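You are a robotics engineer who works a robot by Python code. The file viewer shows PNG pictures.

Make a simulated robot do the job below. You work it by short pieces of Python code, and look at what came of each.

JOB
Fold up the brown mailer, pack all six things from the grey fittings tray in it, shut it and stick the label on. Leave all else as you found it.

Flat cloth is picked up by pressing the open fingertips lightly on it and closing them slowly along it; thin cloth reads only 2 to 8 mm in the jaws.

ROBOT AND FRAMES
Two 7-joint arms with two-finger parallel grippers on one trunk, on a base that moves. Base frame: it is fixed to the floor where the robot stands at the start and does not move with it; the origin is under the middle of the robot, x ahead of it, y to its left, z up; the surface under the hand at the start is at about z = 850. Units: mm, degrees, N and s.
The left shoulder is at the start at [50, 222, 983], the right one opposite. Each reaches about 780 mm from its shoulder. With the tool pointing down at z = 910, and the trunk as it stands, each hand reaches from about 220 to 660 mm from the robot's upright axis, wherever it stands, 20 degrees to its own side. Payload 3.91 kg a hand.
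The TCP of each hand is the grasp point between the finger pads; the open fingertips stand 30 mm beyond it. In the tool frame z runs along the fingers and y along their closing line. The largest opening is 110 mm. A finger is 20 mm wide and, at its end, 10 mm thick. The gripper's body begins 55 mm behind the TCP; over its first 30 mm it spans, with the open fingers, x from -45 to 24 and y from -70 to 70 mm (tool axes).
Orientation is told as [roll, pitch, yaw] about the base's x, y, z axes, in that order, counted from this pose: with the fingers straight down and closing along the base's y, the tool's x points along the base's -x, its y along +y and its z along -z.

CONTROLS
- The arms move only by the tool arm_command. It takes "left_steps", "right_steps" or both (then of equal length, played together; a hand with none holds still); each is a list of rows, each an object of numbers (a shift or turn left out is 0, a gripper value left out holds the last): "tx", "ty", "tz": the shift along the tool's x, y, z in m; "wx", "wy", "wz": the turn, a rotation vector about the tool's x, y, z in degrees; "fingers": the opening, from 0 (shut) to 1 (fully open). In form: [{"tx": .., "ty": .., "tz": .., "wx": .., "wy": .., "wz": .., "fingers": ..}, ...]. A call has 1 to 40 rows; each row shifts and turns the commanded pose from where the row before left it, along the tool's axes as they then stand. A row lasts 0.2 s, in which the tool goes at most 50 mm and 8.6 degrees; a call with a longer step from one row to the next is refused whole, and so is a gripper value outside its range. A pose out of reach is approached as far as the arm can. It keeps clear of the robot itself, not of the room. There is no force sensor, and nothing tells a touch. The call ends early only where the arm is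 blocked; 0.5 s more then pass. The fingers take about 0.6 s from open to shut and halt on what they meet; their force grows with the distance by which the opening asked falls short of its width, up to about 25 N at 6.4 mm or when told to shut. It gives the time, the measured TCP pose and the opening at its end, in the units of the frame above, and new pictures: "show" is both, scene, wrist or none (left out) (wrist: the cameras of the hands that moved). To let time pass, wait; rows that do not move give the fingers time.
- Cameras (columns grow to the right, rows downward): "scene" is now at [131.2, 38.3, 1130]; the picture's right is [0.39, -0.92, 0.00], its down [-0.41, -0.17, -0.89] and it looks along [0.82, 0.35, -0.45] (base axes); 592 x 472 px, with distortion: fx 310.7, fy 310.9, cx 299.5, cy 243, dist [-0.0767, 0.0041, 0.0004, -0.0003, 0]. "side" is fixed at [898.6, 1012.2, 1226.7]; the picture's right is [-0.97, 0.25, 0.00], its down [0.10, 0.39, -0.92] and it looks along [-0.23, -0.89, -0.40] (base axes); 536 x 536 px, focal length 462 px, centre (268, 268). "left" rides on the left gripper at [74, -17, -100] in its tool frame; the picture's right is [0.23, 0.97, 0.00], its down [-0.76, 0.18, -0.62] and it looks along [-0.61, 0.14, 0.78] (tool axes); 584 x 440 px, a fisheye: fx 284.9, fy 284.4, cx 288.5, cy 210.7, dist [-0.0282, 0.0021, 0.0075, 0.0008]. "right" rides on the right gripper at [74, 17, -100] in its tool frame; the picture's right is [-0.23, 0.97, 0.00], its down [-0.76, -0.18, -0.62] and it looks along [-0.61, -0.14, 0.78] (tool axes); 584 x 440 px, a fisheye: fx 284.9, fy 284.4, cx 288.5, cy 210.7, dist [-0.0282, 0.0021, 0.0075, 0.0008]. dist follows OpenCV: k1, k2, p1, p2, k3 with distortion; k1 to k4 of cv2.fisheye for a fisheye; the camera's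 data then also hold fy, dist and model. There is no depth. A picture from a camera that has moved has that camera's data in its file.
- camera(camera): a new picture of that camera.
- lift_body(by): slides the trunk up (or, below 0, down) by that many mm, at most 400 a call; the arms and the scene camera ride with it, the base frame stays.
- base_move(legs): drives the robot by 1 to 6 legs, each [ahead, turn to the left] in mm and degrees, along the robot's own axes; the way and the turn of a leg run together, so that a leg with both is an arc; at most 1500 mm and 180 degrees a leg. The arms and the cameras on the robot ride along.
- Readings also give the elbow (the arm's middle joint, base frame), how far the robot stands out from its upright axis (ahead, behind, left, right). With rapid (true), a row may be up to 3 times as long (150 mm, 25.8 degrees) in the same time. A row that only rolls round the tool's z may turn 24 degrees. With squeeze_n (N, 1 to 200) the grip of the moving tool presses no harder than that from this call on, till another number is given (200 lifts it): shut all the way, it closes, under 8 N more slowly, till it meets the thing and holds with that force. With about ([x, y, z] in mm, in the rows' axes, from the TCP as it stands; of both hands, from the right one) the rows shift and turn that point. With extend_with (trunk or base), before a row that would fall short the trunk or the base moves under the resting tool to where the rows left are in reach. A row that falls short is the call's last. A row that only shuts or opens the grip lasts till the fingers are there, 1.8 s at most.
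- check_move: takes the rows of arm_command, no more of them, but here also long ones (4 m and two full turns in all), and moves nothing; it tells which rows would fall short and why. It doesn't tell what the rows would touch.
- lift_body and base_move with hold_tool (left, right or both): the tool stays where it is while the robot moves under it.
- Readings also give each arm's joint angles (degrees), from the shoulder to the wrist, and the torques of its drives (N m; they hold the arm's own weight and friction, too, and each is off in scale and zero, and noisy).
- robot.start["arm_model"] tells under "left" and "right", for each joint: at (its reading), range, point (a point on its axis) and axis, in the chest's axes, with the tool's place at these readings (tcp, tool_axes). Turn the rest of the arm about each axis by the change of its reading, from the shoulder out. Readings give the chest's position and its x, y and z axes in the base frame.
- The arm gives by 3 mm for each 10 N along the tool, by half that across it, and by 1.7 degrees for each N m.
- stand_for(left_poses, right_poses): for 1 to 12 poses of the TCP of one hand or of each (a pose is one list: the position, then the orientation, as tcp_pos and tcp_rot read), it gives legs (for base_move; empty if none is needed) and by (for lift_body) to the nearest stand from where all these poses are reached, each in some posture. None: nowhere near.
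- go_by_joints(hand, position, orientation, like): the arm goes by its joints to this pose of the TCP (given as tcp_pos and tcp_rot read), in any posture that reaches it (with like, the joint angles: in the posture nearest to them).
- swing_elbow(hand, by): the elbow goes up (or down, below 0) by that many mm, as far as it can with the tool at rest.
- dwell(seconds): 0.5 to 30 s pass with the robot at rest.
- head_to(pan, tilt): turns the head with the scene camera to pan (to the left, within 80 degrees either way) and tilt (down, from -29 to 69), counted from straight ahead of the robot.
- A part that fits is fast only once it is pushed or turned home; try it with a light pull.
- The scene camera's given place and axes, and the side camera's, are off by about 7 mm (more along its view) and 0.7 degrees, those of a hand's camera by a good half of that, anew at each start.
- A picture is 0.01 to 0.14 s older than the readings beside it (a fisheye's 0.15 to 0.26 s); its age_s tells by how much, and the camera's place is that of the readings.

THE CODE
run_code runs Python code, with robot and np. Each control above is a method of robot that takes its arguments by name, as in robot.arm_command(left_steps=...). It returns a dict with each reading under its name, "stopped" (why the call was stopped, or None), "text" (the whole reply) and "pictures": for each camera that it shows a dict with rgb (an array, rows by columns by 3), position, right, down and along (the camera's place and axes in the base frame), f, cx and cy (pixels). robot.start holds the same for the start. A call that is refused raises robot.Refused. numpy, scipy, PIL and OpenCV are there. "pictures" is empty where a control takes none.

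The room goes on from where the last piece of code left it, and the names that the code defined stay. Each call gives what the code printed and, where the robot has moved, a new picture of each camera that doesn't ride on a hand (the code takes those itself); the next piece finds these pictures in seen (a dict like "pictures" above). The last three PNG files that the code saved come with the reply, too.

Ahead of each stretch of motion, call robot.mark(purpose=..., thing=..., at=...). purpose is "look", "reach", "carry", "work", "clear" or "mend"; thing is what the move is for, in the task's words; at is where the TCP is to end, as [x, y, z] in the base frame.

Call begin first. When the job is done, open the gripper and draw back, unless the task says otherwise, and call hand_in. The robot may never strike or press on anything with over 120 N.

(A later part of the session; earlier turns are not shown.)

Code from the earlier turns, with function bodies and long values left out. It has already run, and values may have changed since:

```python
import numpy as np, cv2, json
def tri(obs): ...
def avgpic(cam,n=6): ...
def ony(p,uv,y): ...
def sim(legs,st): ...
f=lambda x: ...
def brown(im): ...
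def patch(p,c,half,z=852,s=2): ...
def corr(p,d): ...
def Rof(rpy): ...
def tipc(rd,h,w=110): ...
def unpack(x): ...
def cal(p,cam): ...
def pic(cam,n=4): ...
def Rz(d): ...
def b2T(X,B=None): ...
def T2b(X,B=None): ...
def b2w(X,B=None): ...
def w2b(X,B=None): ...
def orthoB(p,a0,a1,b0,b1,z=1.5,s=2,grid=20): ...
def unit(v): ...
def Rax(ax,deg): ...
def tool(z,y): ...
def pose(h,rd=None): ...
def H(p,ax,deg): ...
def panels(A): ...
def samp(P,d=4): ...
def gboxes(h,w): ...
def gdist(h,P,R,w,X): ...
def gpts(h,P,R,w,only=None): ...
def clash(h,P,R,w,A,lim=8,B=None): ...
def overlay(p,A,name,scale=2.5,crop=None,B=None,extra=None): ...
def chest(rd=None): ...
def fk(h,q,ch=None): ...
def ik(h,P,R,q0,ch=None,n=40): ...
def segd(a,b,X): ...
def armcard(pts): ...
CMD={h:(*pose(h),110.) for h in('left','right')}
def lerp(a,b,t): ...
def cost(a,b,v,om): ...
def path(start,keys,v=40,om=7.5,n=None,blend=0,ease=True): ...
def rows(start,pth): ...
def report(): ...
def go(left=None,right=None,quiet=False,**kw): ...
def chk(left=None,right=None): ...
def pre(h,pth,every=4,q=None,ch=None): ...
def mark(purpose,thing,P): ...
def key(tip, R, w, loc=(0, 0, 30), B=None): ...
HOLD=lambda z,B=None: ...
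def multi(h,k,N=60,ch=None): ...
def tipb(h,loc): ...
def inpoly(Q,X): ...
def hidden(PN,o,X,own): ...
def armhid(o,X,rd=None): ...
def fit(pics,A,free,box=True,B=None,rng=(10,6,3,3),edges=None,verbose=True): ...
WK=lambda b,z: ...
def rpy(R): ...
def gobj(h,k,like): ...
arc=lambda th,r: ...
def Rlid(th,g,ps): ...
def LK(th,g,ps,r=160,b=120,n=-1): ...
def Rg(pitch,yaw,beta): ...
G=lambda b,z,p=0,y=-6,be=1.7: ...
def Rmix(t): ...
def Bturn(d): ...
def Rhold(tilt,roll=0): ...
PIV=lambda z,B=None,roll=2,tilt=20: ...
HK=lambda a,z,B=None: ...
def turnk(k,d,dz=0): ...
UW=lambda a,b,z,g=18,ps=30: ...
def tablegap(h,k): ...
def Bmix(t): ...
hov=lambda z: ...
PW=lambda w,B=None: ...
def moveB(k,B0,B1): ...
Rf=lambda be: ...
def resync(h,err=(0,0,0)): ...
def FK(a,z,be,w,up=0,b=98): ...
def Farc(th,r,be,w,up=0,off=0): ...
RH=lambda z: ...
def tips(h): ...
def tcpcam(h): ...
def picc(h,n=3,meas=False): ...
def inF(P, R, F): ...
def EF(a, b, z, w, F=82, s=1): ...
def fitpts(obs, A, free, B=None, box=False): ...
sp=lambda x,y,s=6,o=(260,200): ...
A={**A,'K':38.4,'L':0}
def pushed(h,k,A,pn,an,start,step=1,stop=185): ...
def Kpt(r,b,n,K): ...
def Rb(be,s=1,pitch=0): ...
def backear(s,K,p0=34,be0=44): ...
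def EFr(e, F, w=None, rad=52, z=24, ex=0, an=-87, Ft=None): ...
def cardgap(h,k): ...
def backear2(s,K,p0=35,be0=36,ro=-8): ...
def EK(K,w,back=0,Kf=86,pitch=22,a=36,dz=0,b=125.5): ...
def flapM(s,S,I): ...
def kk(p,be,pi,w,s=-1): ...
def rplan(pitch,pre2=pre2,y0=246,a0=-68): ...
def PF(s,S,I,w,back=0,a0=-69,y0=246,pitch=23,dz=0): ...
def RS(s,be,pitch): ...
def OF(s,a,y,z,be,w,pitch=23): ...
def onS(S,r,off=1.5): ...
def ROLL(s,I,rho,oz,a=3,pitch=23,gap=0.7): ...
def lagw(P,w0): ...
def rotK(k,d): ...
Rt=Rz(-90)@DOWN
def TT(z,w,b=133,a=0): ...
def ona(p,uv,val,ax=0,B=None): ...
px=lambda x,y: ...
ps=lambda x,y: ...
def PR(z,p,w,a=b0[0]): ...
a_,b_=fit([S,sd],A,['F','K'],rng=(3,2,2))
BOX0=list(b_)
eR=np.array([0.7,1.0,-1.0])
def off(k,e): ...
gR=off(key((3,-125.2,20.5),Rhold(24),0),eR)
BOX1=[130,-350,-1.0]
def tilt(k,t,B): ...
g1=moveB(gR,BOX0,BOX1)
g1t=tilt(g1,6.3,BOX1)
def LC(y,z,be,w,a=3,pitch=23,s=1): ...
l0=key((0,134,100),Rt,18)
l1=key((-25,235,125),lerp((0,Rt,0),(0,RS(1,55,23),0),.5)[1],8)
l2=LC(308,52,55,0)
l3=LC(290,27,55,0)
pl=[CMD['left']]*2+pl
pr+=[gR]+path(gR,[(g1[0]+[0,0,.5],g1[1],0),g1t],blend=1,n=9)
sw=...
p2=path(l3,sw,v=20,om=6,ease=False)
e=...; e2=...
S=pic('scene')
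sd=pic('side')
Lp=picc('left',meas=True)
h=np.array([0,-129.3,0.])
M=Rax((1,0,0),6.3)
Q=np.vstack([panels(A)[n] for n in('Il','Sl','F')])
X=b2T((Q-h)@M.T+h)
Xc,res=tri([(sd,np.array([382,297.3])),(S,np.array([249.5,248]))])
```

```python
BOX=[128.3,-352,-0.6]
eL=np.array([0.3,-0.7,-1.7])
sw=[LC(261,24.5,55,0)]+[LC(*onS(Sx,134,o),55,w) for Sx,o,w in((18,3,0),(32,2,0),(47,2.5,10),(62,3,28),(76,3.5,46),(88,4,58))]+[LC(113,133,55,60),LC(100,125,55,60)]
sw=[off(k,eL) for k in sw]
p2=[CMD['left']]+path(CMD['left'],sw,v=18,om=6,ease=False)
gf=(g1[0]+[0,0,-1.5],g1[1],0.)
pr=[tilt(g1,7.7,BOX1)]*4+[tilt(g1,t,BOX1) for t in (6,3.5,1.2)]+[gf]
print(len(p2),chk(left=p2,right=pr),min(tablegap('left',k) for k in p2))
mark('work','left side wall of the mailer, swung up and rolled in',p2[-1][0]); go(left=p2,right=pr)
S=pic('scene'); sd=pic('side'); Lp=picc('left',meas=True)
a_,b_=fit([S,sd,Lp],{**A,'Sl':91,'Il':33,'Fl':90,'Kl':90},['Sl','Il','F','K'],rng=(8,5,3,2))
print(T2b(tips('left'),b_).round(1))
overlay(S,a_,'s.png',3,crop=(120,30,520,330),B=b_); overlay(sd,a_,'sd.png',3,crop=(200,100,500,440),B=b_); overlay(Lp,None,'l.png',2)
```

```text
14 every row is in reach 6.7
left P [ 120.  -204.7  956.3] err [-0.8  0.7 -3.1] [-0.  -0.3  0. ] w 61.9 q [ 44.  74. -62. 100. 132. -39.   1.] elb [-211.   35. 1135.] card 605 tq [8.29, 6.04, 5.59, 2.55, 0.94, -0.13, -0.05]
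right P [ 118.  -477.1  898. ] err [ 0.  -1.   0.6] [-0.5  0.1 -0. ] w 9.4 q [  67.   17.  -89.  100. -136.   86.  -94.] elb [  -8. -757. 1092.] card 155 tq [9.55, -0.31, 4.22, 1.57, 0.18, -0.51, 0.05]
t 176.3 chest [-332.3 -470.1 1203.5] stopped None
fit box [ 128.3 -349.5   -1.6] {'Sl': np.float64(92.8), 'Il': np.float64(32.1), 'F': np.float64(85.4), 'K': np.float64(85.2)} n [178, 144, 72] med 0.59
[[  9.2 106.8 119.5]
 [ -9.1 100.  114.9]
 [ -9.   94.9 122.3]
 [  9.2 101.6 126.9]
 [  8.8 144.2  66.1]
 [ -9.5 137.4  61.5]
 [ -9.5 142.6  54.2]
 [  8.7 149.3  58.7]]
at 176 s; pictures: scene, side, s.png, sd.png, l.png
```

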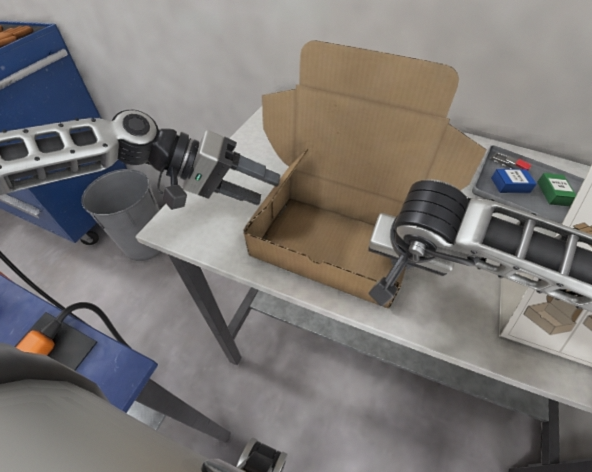

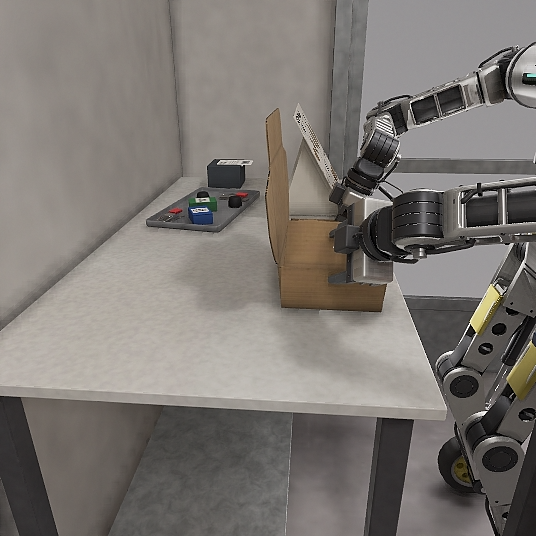

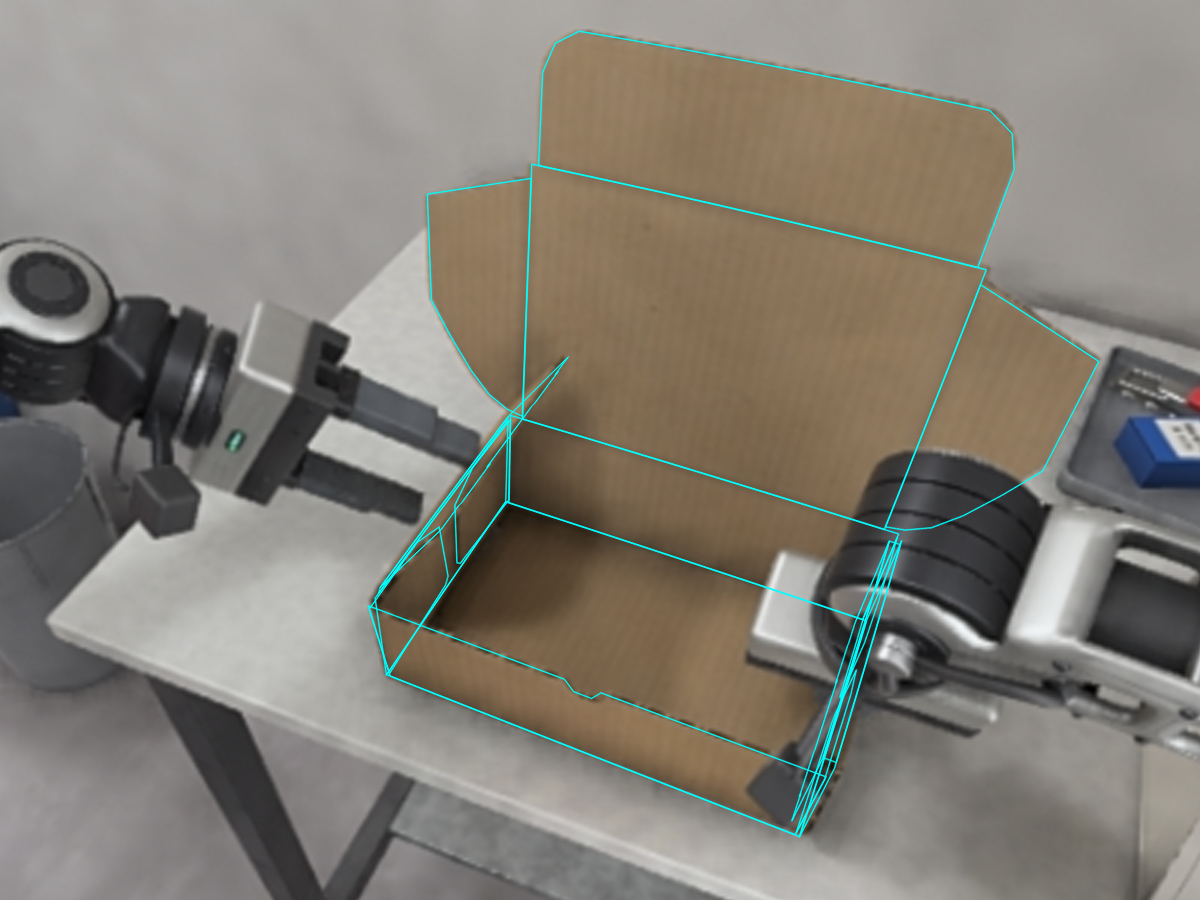

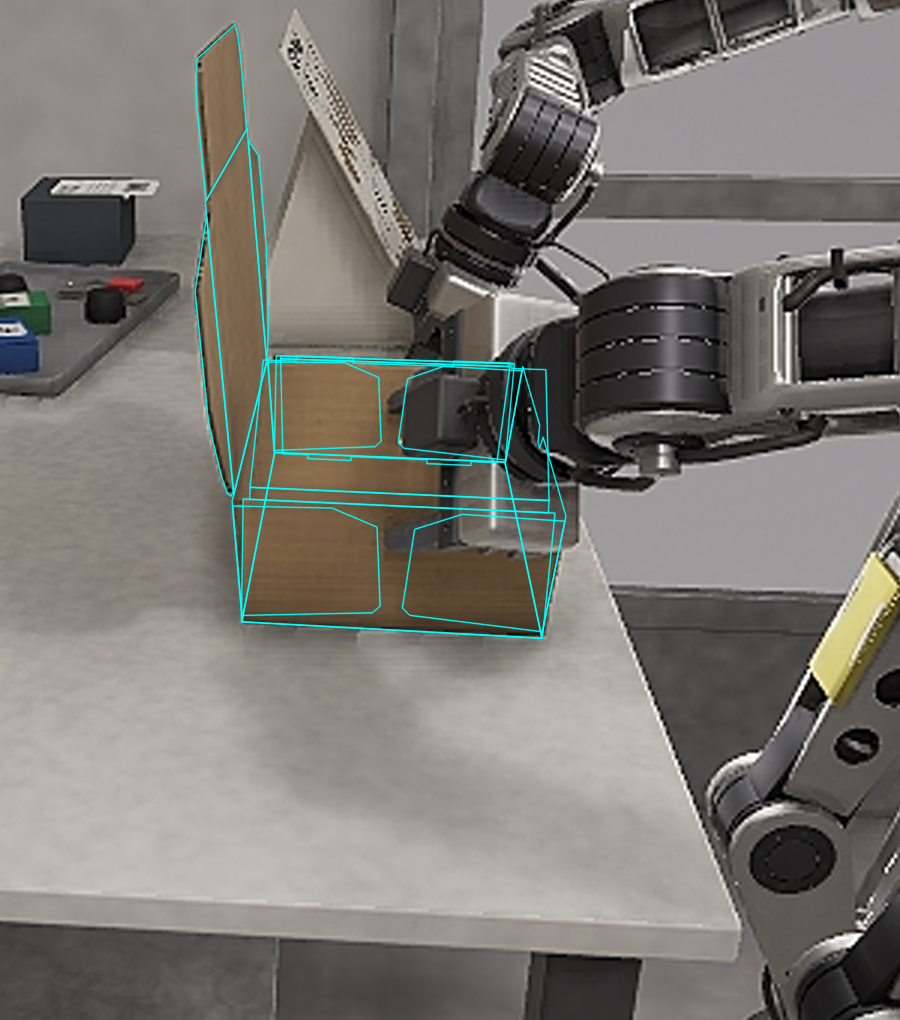

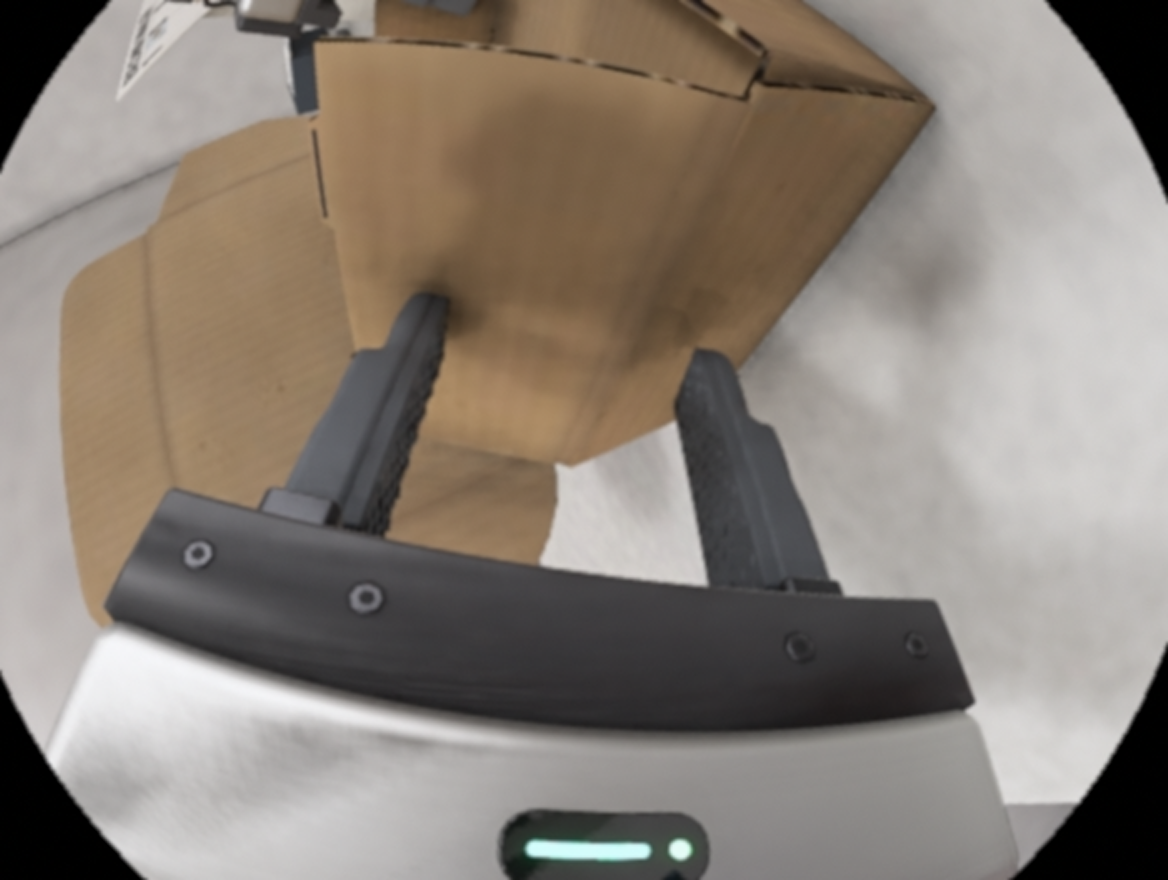

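```python
A.update(a_); BOX=[128.3,-350.6,-1.3]; eL=np.array([0,-0.3,-2.0])
ks=[off(ROLL(1,*x,gap=g),eL) for x,g in(((50,48,62),2),((70,46,58),1.5),((90,46,53),1.2),((110,48,47),1.2),((128,50,41),1.2),((140,52,32),1.2))]
pl=lagw(path(CMD['left'],ks,v=11,om=6),CMD['left'][2])
print(len(pl),chk(left=pl)); pre('left',pl)
go(left=pl)
S=pic('scene'); sd=pic('side'); Lp=picc('left',meas=True)
print(T2b(tips('left')).round(1))
overlay(S,None,'s.png',3,crop=(120,100,520,330)); overlay(sd,None,'sd.png',4,crop=(240,140,450,340)); overlay(Lp,None,'l.png',2)
```

```text
11 every row is in reach
0 [ 122. -211.  959.] q [ 47.  73. -65. 101. 128. -39.   6.] e 0.0 elb [-209.   34. 1139.] card 596
4 [ 122. -230.  948.] q [ 65.  69. -81. 111.  85. -44.  41.] e 0.0 elb [-177.   26. 1155.] card 529
8 [ 122. -238.  923.] q [ 69.  60. -86. 114.  59. -62.  59.] e 0.0 elb [-136.    4. 1145.] card 461
10 [ 122. -237.  918.] q [ 68.  60. -86. 114.  59. -61.  59.] e 0.0 elb [-136.    4. 1143.] card 462
left P [ 122.3 -237.3  919.9] err [ 0.2 -0.5  1.8] [ 0.  -0.4 -0.2] w 40.5 q [ 63.  60. -80. 114.  57. -63.  57.] elb [-141.    6. 1135.] card 462 tq [7.14, 2.45, 3.94, 1.63, 0.64, 0.4, -0.03]
right P [ 118.1 -477.2  898. ] err [ 0.1 -1.1  0.6] [-0.5  0.1 -0. ] w 9.4 q [  67.   17.  -89.   99. -136.   86.  -94.] elb [  -9. -754. 1093.] card 156 tq [9.99, -0.41, 4.1, 1.61, 0.21, -0.4, 0.09]
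t 178.9 chest [-333.2 -470.2 1204.3] stopped None
[[ 12.4  88.2  49.5]
 [ -5.9  87.3  41.6]
 [ -6.   78.3  42.8]
 [ 12.4  79.3  50.7]
 [ 12.6 131.6  43.6]
 [ -5.7 130.7  35.8]
 [ -5.7 139.6  34.6]
 [ 12.7 140.6  42.5]]
at 179 s; pictures: scene, side, s.png, sd.png, l.png
```

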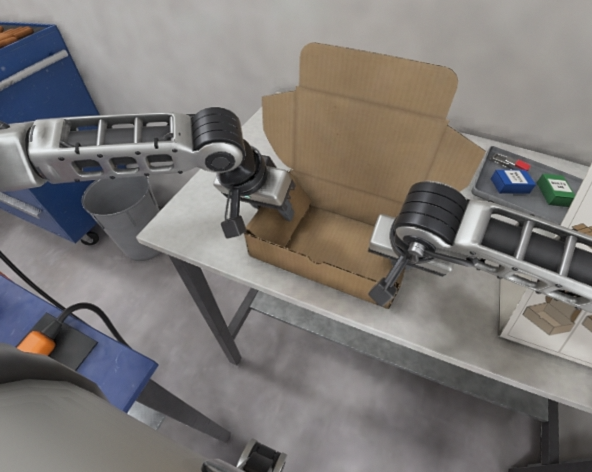

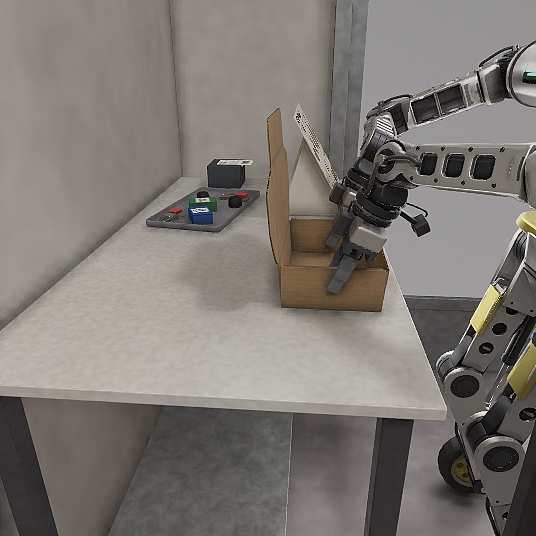

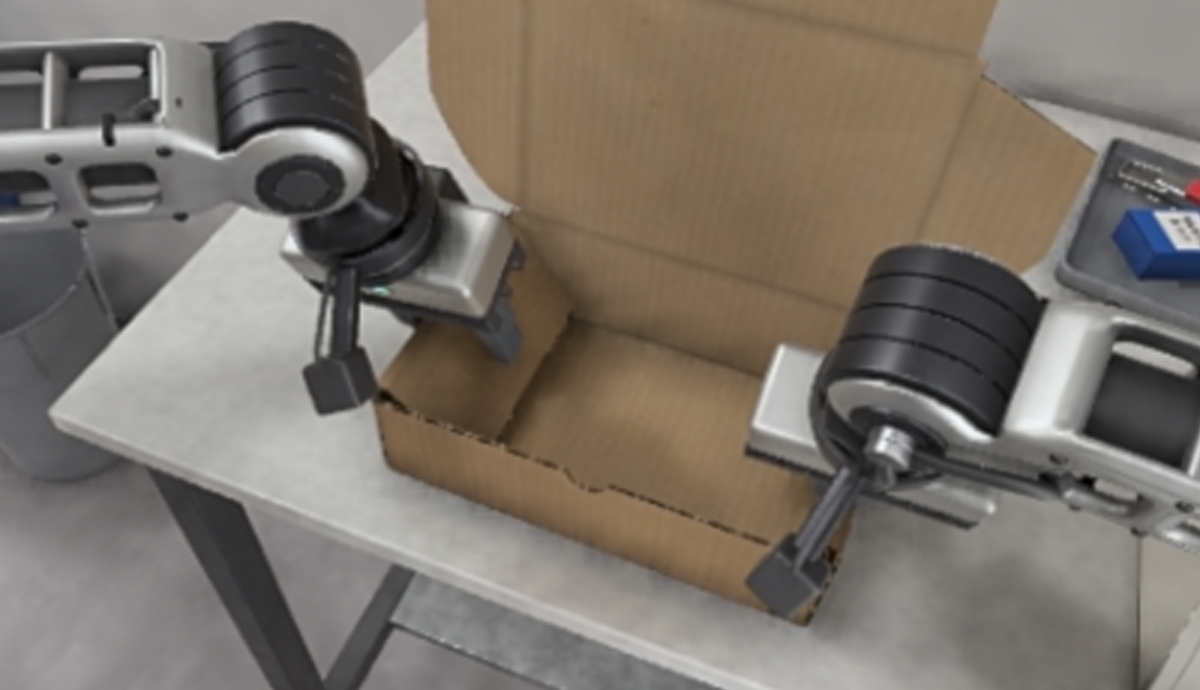

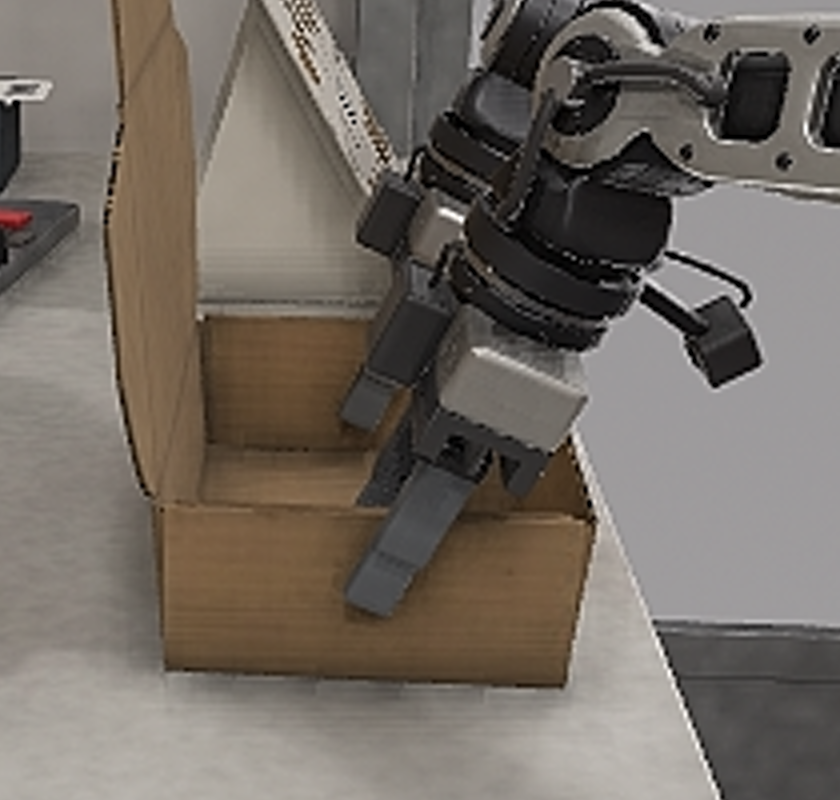

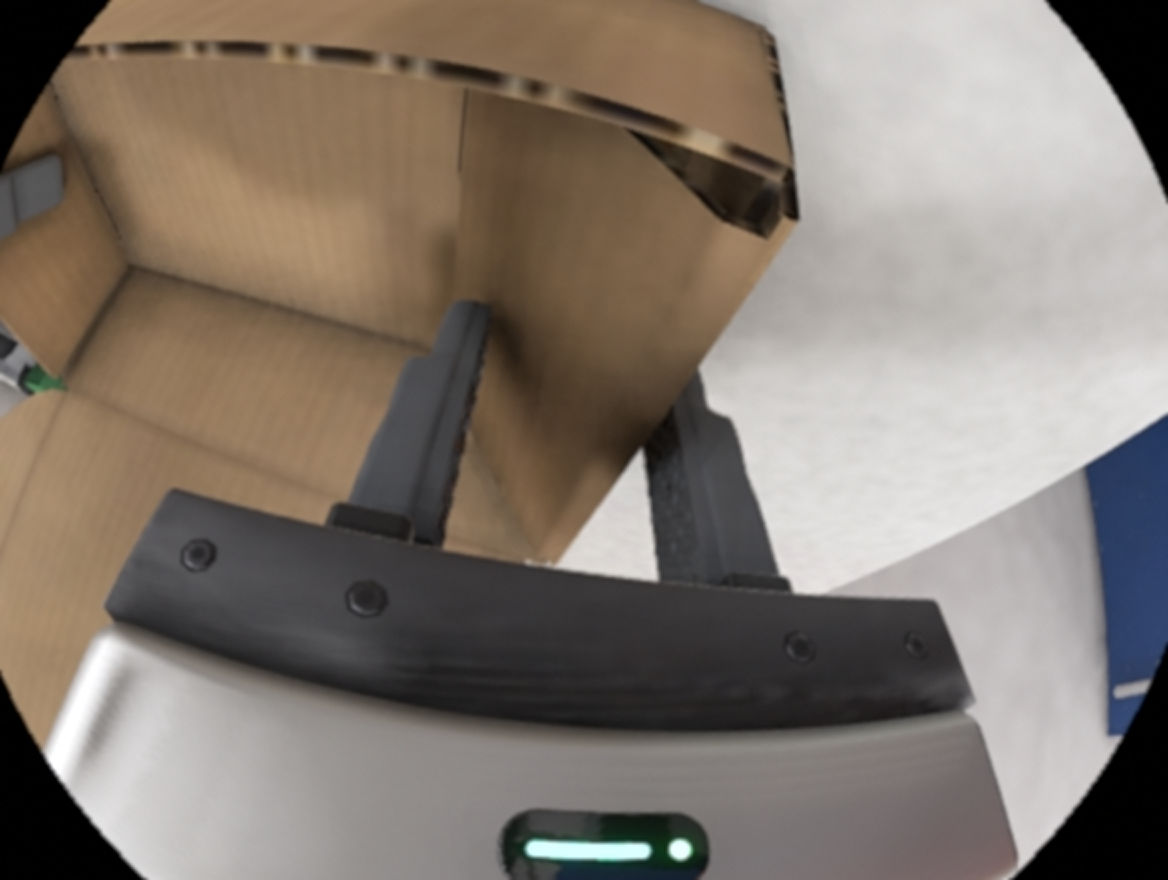

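```python
eL=np.array([0,-0.4,-1.5])
ks=[off(k,eL) for k in [ROLL(1,157,57,20,gap=1.0),key((3,123,17),Rhold(23),17)]]
kf=off(key((3,125.2,17),Rhold(23),0),eL)
pl=lagw(path(CMD['left'],ks,v=7,om=3),CMD['left'][2])+[(kf[0],kf[1],8.),kf,kf]
print([(T2b(k[0]).round(),round(k[2])) for k in pl])
mark('work','left inner wall of the mailer, pressed against the ears',pl[-1][0]); go(left=pl)
S=pic('scene',8); sd=pic('side'); Lp=picc('left',meas=True); Rp=picc('right',meas=True)
print(T2b(tips('left')).round(1))
overlay(S,None,'s.png',6,crop=(220,160,370,290)); overlay(Rp,None,'r.png',2); overlay(Lp,None,'l.png',2)
```

```text
[(array([ -9., 115.,  65.]), 40), (array([ -9., 117.,  60.]), 37), (array([ -9., 119.,  54.]), 33), (array([ -9., 121.,  51.]), 28), (array([ -9., 122.,  48.]), 24), (array([ -9., 123.,  46.]), 19), (array([ -9., 123.,  46.]), 17), (array([ -9., 126.,  46.]), 8), (array([ -9., 126.,  46.]), 0), (array([ -9., 126.,  46.]), 0)]
left P [ 121.6 -231.3  903.7] err [-0.8 -6.4  7.6] [-1.6 -0.6 -0.2] w 22.1 q [ 62.  58. -81. 113.  51. -67.  58.] elb [-132.   -2. 1125.] card 449 tq [3.22, 7.84, 0.11, -1.98, -0.84, -0.88, -0.36]
right P [ 118.  -477.5  898. ] err [-0.  -1.5  0.6] [-0.4  0.1 -0.1] w 9.4 q [  67.   17.  -89.   99. -136.   86.  -94.] elb [  -9. -754. 1093.] card 157 tq [9.49, -0.58, 4.07, 1.87, 0.41, -0.09, 0.05]
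t 181.1 chest [-334.8 -470.4 1206. ] stopped None
[[ 11.7 105.7  30.6]
 [ -6.6 105.6  22.6]
 [ -6.6  96.6  22.8]
 [ 11.7  96.7  30.8]
 [ 11.8 131.1  29.9]
 [ -6.5 131.   21.9]
 [ -6.5 140.   21.6]
 [ 11.8 140.1  29.6]]
at 181 s; pictures: scene, side, s.png, r.png, l.png
```

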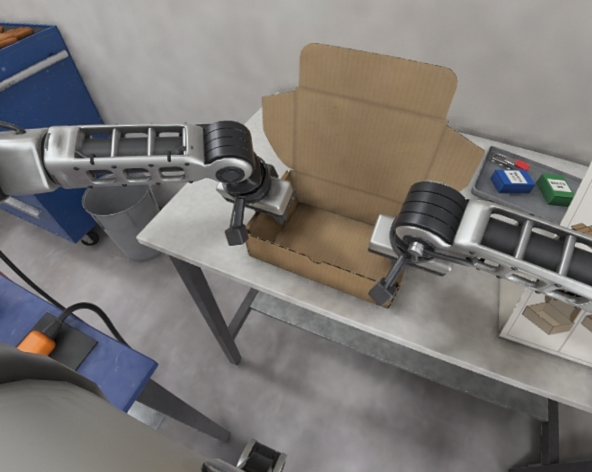

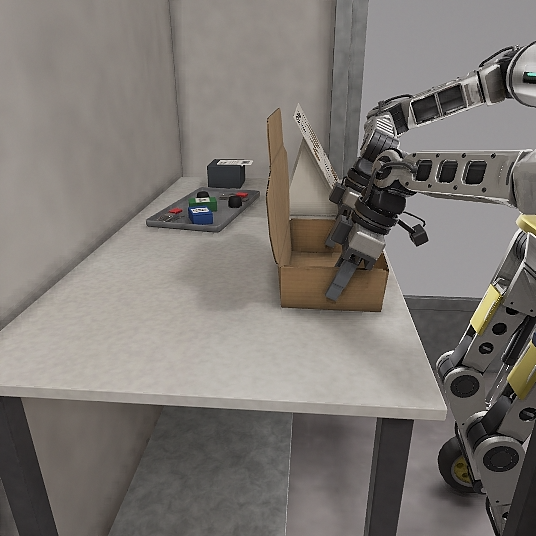

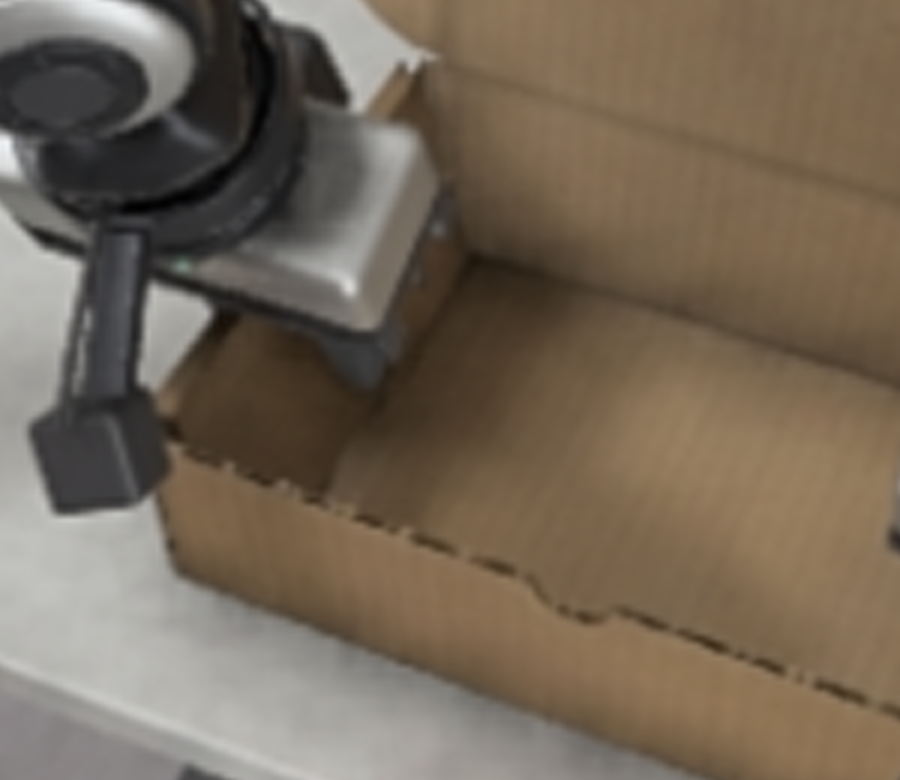

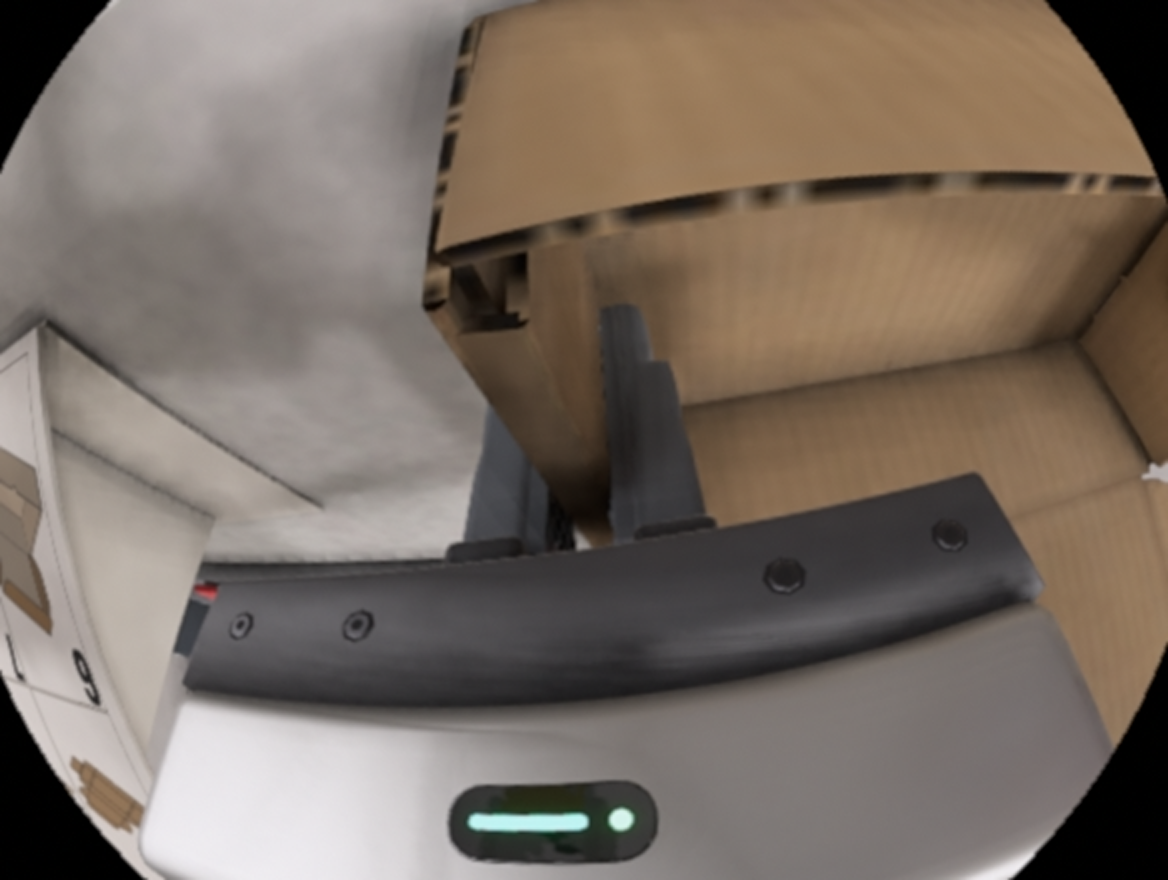

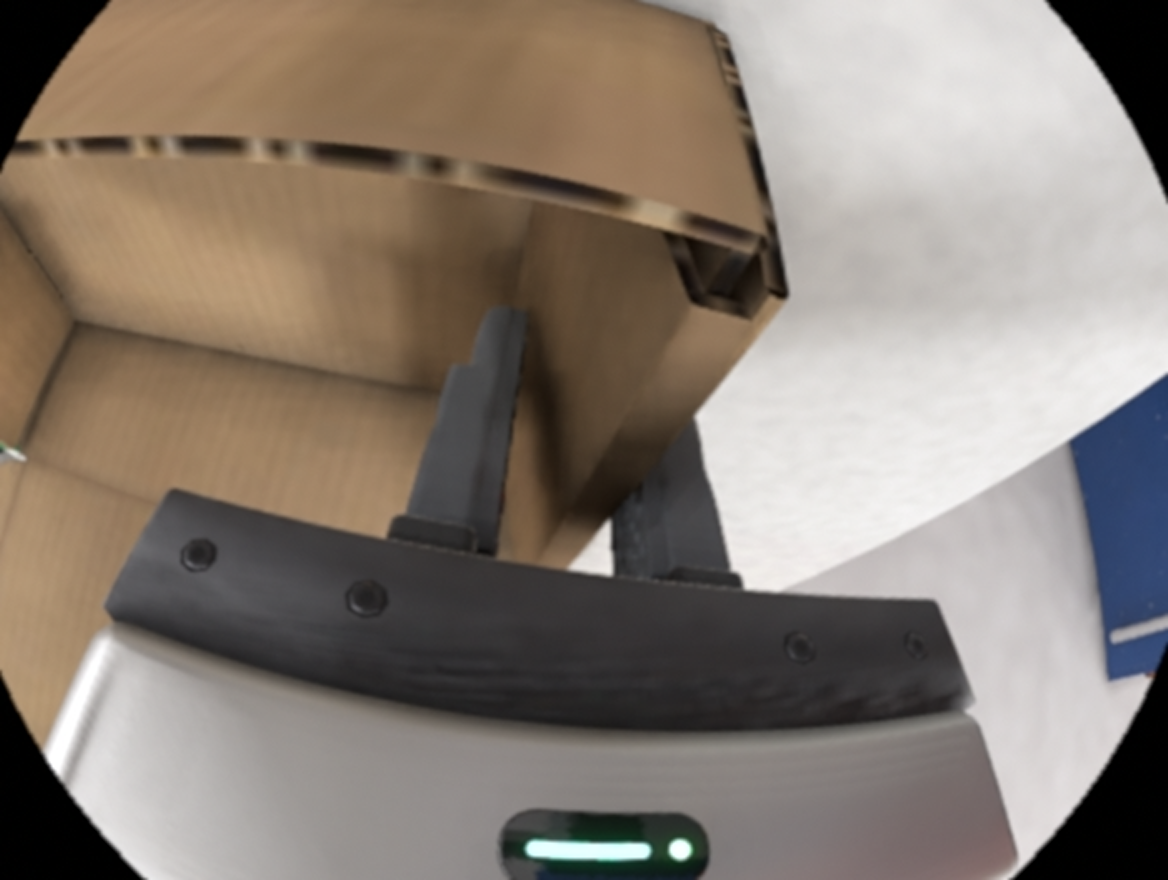

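```python
def PL(z,p,w,be=0,y=125.2,a=3): return off(key((a,y,z),RS(1,be,p),w),eL)
mark('work','left inner wall of the mailer, eased over to its slots',PL(25,23,0)[0])
go(left=[PL(21,23,0,1),PL(25,23,0,2.5),PL(25.5,23,0,3.5),PL(25.5,23,0,3.5)])
S=pic('scene',8); Lp=picc('left',meas=True)
print(T2b(tips('left')).round(1))
overlay(S,None,'s.png',6,crop=(220,160,370,290)); overlay(Lp,None,'l.png',2)
```

```text
left P [ 122.6 -226.1  905.4] err [ 0.2 -3.   0.8] [-0.5 -0.2 -0.1] w 14.3 q [ 62.  59. -80. 112.  54. -65.  57.] elb [-139.    4. 1129.] card 460 tq [8.98, 4.99, 4.12, 0.88, -0.4, -0.34, -0.15]
right P [ 118. -477.  898.] err [ 0.  -0.9  0.6] [-0.5  0.1 -0. ] w 9.4 q [  67.   17.  -89.   99. -136.   86.  -94.] elb [  -9. -754. 1093.] card 155 tq [9.7, -0.04, 4.25, 1.49, 0.15, -0.33, 0.02]
t 182.5 chest [-332.1 -469.9 1204.6] stopped None
[[ 12.5 113.9  32.4]
 [ -5.9 113.3  24.6]
 [ -5.9 104.4  25.2]
 [ 12.5 104.9  33.1]
 [ 12.5 131.4  31.2]
 [ -5.8 130.9  23.4]
 [ -5.8 139.9  22.7]
 [ 12.6 140.4  30.6]]
at 183 s; pictures: scene, side, s.png, l.png
```

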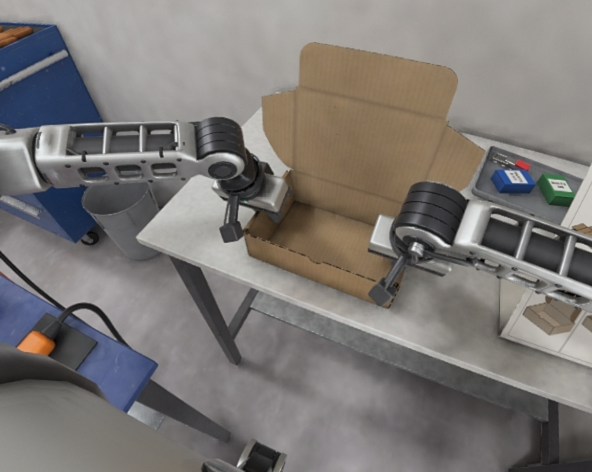

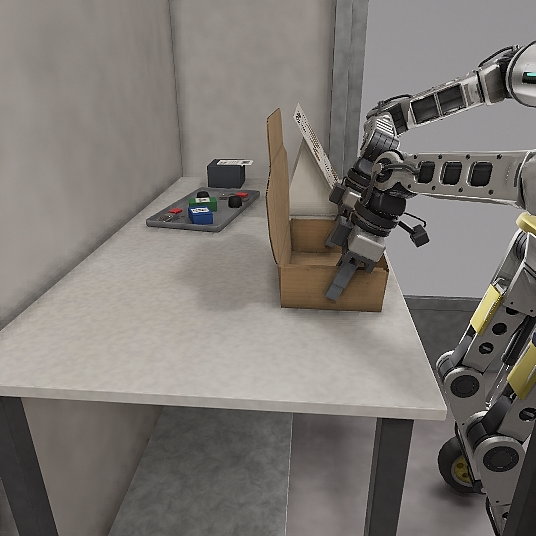

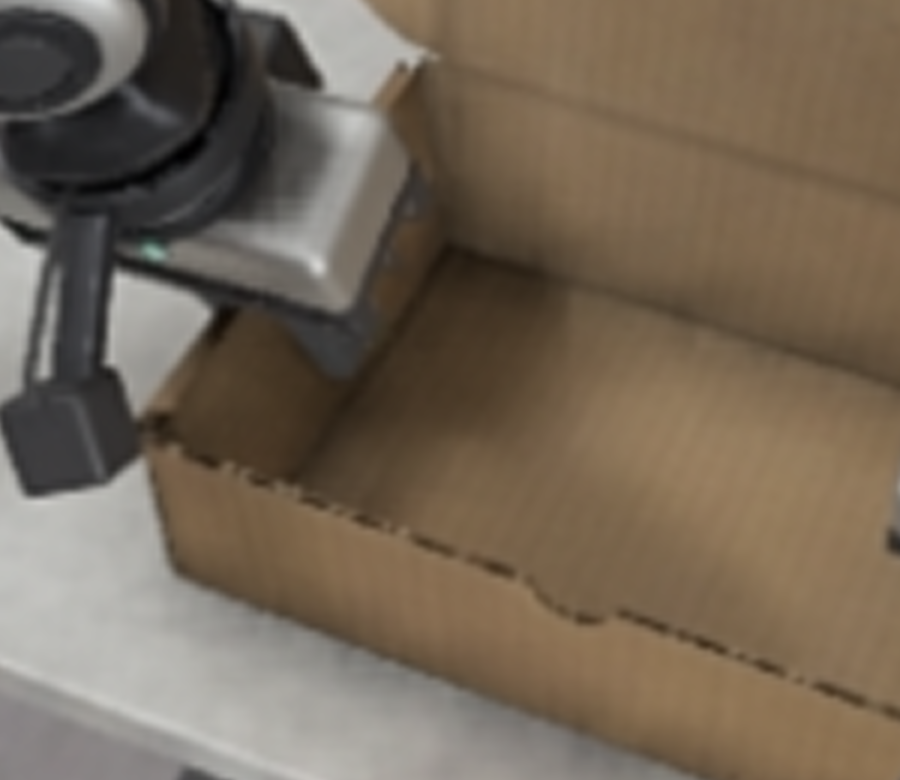

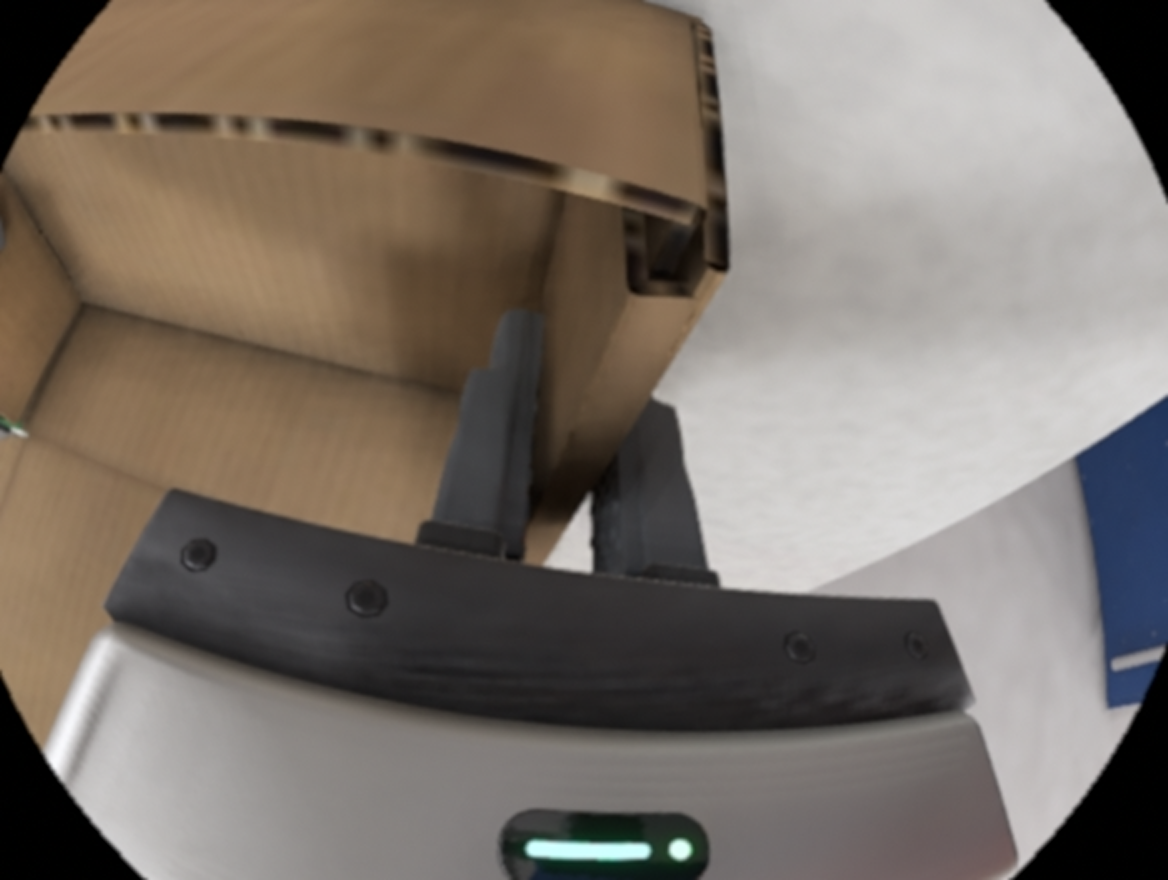

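```python
go(left=[PL(27.5,23,0,3.5,125.8),PL(28.7,23,0,3,126),PL(28.7,23,0,1.5,126),PL(28.2,23,0,0,125.6),PL(28,23,0,0,125.6)])
S=pic('scene',8); Lp=picc('left',meas=True)
print(T2b(tips('left')).round(1))
overlay(S,None,'s.png',6,crop=(220,160,370,290)); overlay(Lp,None,'l.png',2)
```

```text
left P [ 123.5 -225.2  905.2] err [ 1.  -0.8 -1.9] [-0.7  0.1 -0.2] w 11.4 q [ 62.  58. -81. 113.  52. -68.  58.] elb [-135.   -2. 1129.] card 451 tq [10.61, 4.17, 5.43, 1.33, -0.89, 0.05, -0.25]
right P [ 117.7 -474.7  898.8] err [-0.3  1.3  1.4] [-0.3  0.2  0.2] w 9.4 q [  67.   17.  -89.   99. -136.   86.  -94.] elb [  -9. -754. 1093.] card 155 tq [9.92, 0.33, 3.95, 1.39, 0.09, 0.05, 0.1]
t 183.6 chest [-332.  -469.6 1204.6] stopped None
[[ 13.2 117.5  31.6]
 [ -5.3 117.5  23.8]
 [ -5.3 108.5  23.9]
 [ 13.1 108.5  31.7]
 [ 13.2 132.2  31.4]
 [ -5.2 132.2  23.6]
 [ -5.2 141.2  23.5]
 [ 13.3 141.2  31.2]]
at 184 s; pictures: scene, side, s.png, l.png
```

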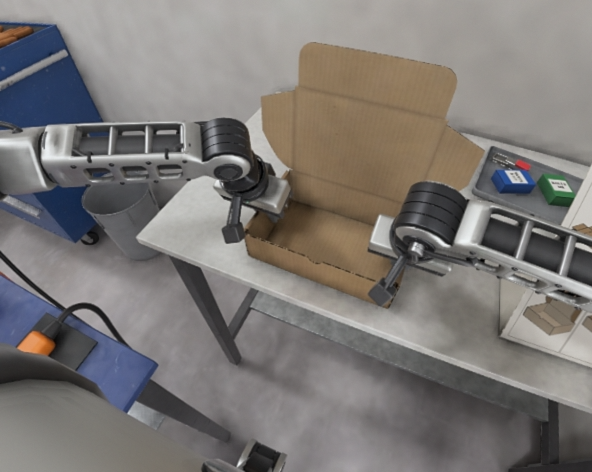

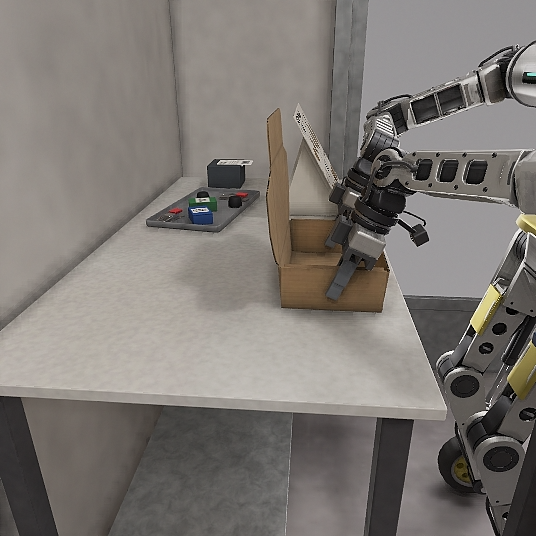

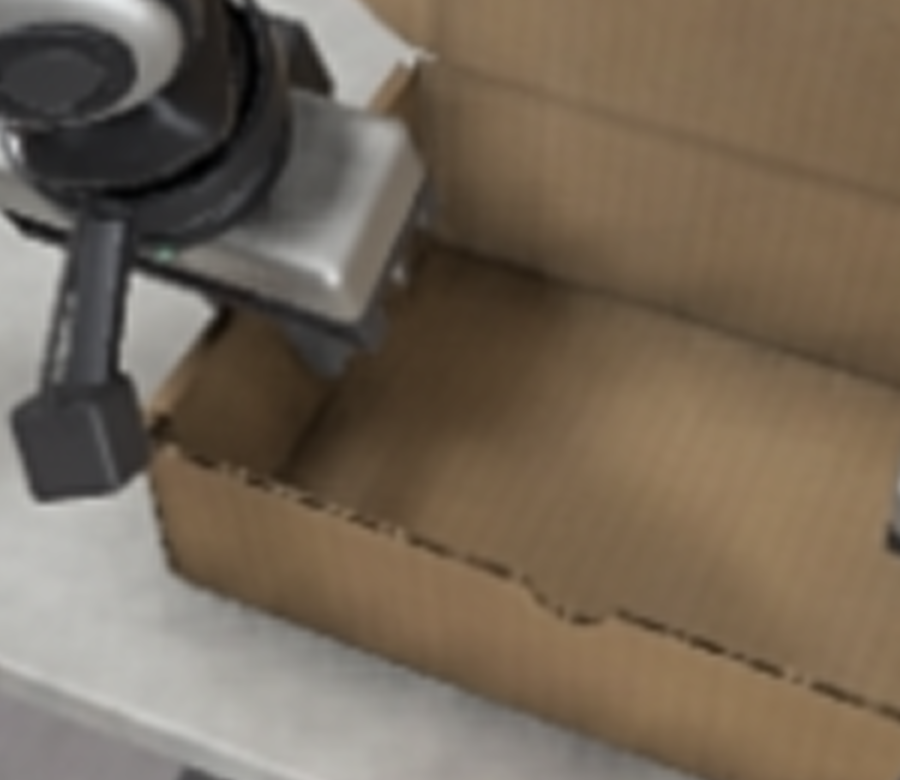

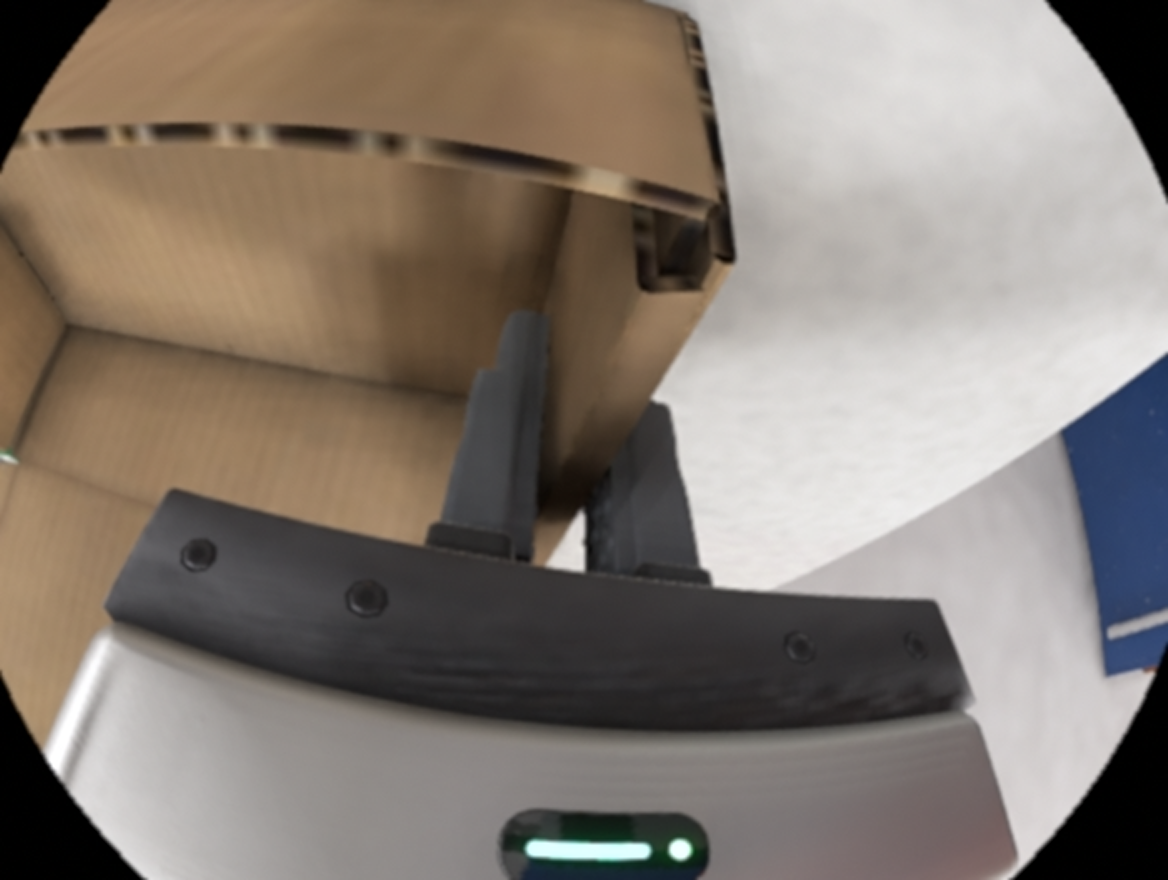

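```python
go(left=[PL(28,23,16,0,124.6),PL(22,23,16,0,124.4),PL(15,23,16,0,124.2),PL(12,23,16,0,124.2),PL(12,23,16,0,124.4),PL(12.5,23,0,1,125.8),PL(13,23,0,2,126.3),PL(13,23,0,0.5,126)])
S=pic('scene',8); Lp=picc('left',meas=True)
print(T2b(tips('left')).round(1))
overlay(S,None,'s.png',6,crop=(220,160,370,290)); overlay(Lp,None,'l.png',2)
```

```text
left P [ 122.7 -224.1  889.5] err [ 0.3 -0.3 -2.6] [0.4 0.1 0.2] w 8.7 q [ 62.  57. -84. 111.  50. -67.  59.] elb [-133.   -6. 1123.] card 448 tq [11.22, 2.27, 6.49, 2.4, -0.37, 0.43, -0.08]
right P [ 117.6 -474.9  898.8] err [-0.4  1.2  1.4] [-0.4  0.2  0.1] w 9.4 q [  67.   17.  -89.   99. -136.   86.  -94.] elb [  -9. -754. 1093.] card 156 tq [9.6, 0.52, 3.96, 1.06, 0.0, -0.15, 0.08]
t 185.7 chest [-332.5 -468.9 1204.1] stopped None
[[ 12.5 120.4  15.8]
 [ -5.9 120.3   8. ]
 [ -5.9 111.3   8. ]
 [ 12.5 111.4  15.8]
 [ 12.4 132.4  15.7]
 [ -6.  132.3   8. ]
 [ -6.  141.3   7.9]
 [ 12.4 141.4  15.7]]
at 186 s; pictures: scene, side, s.png, l.png
```

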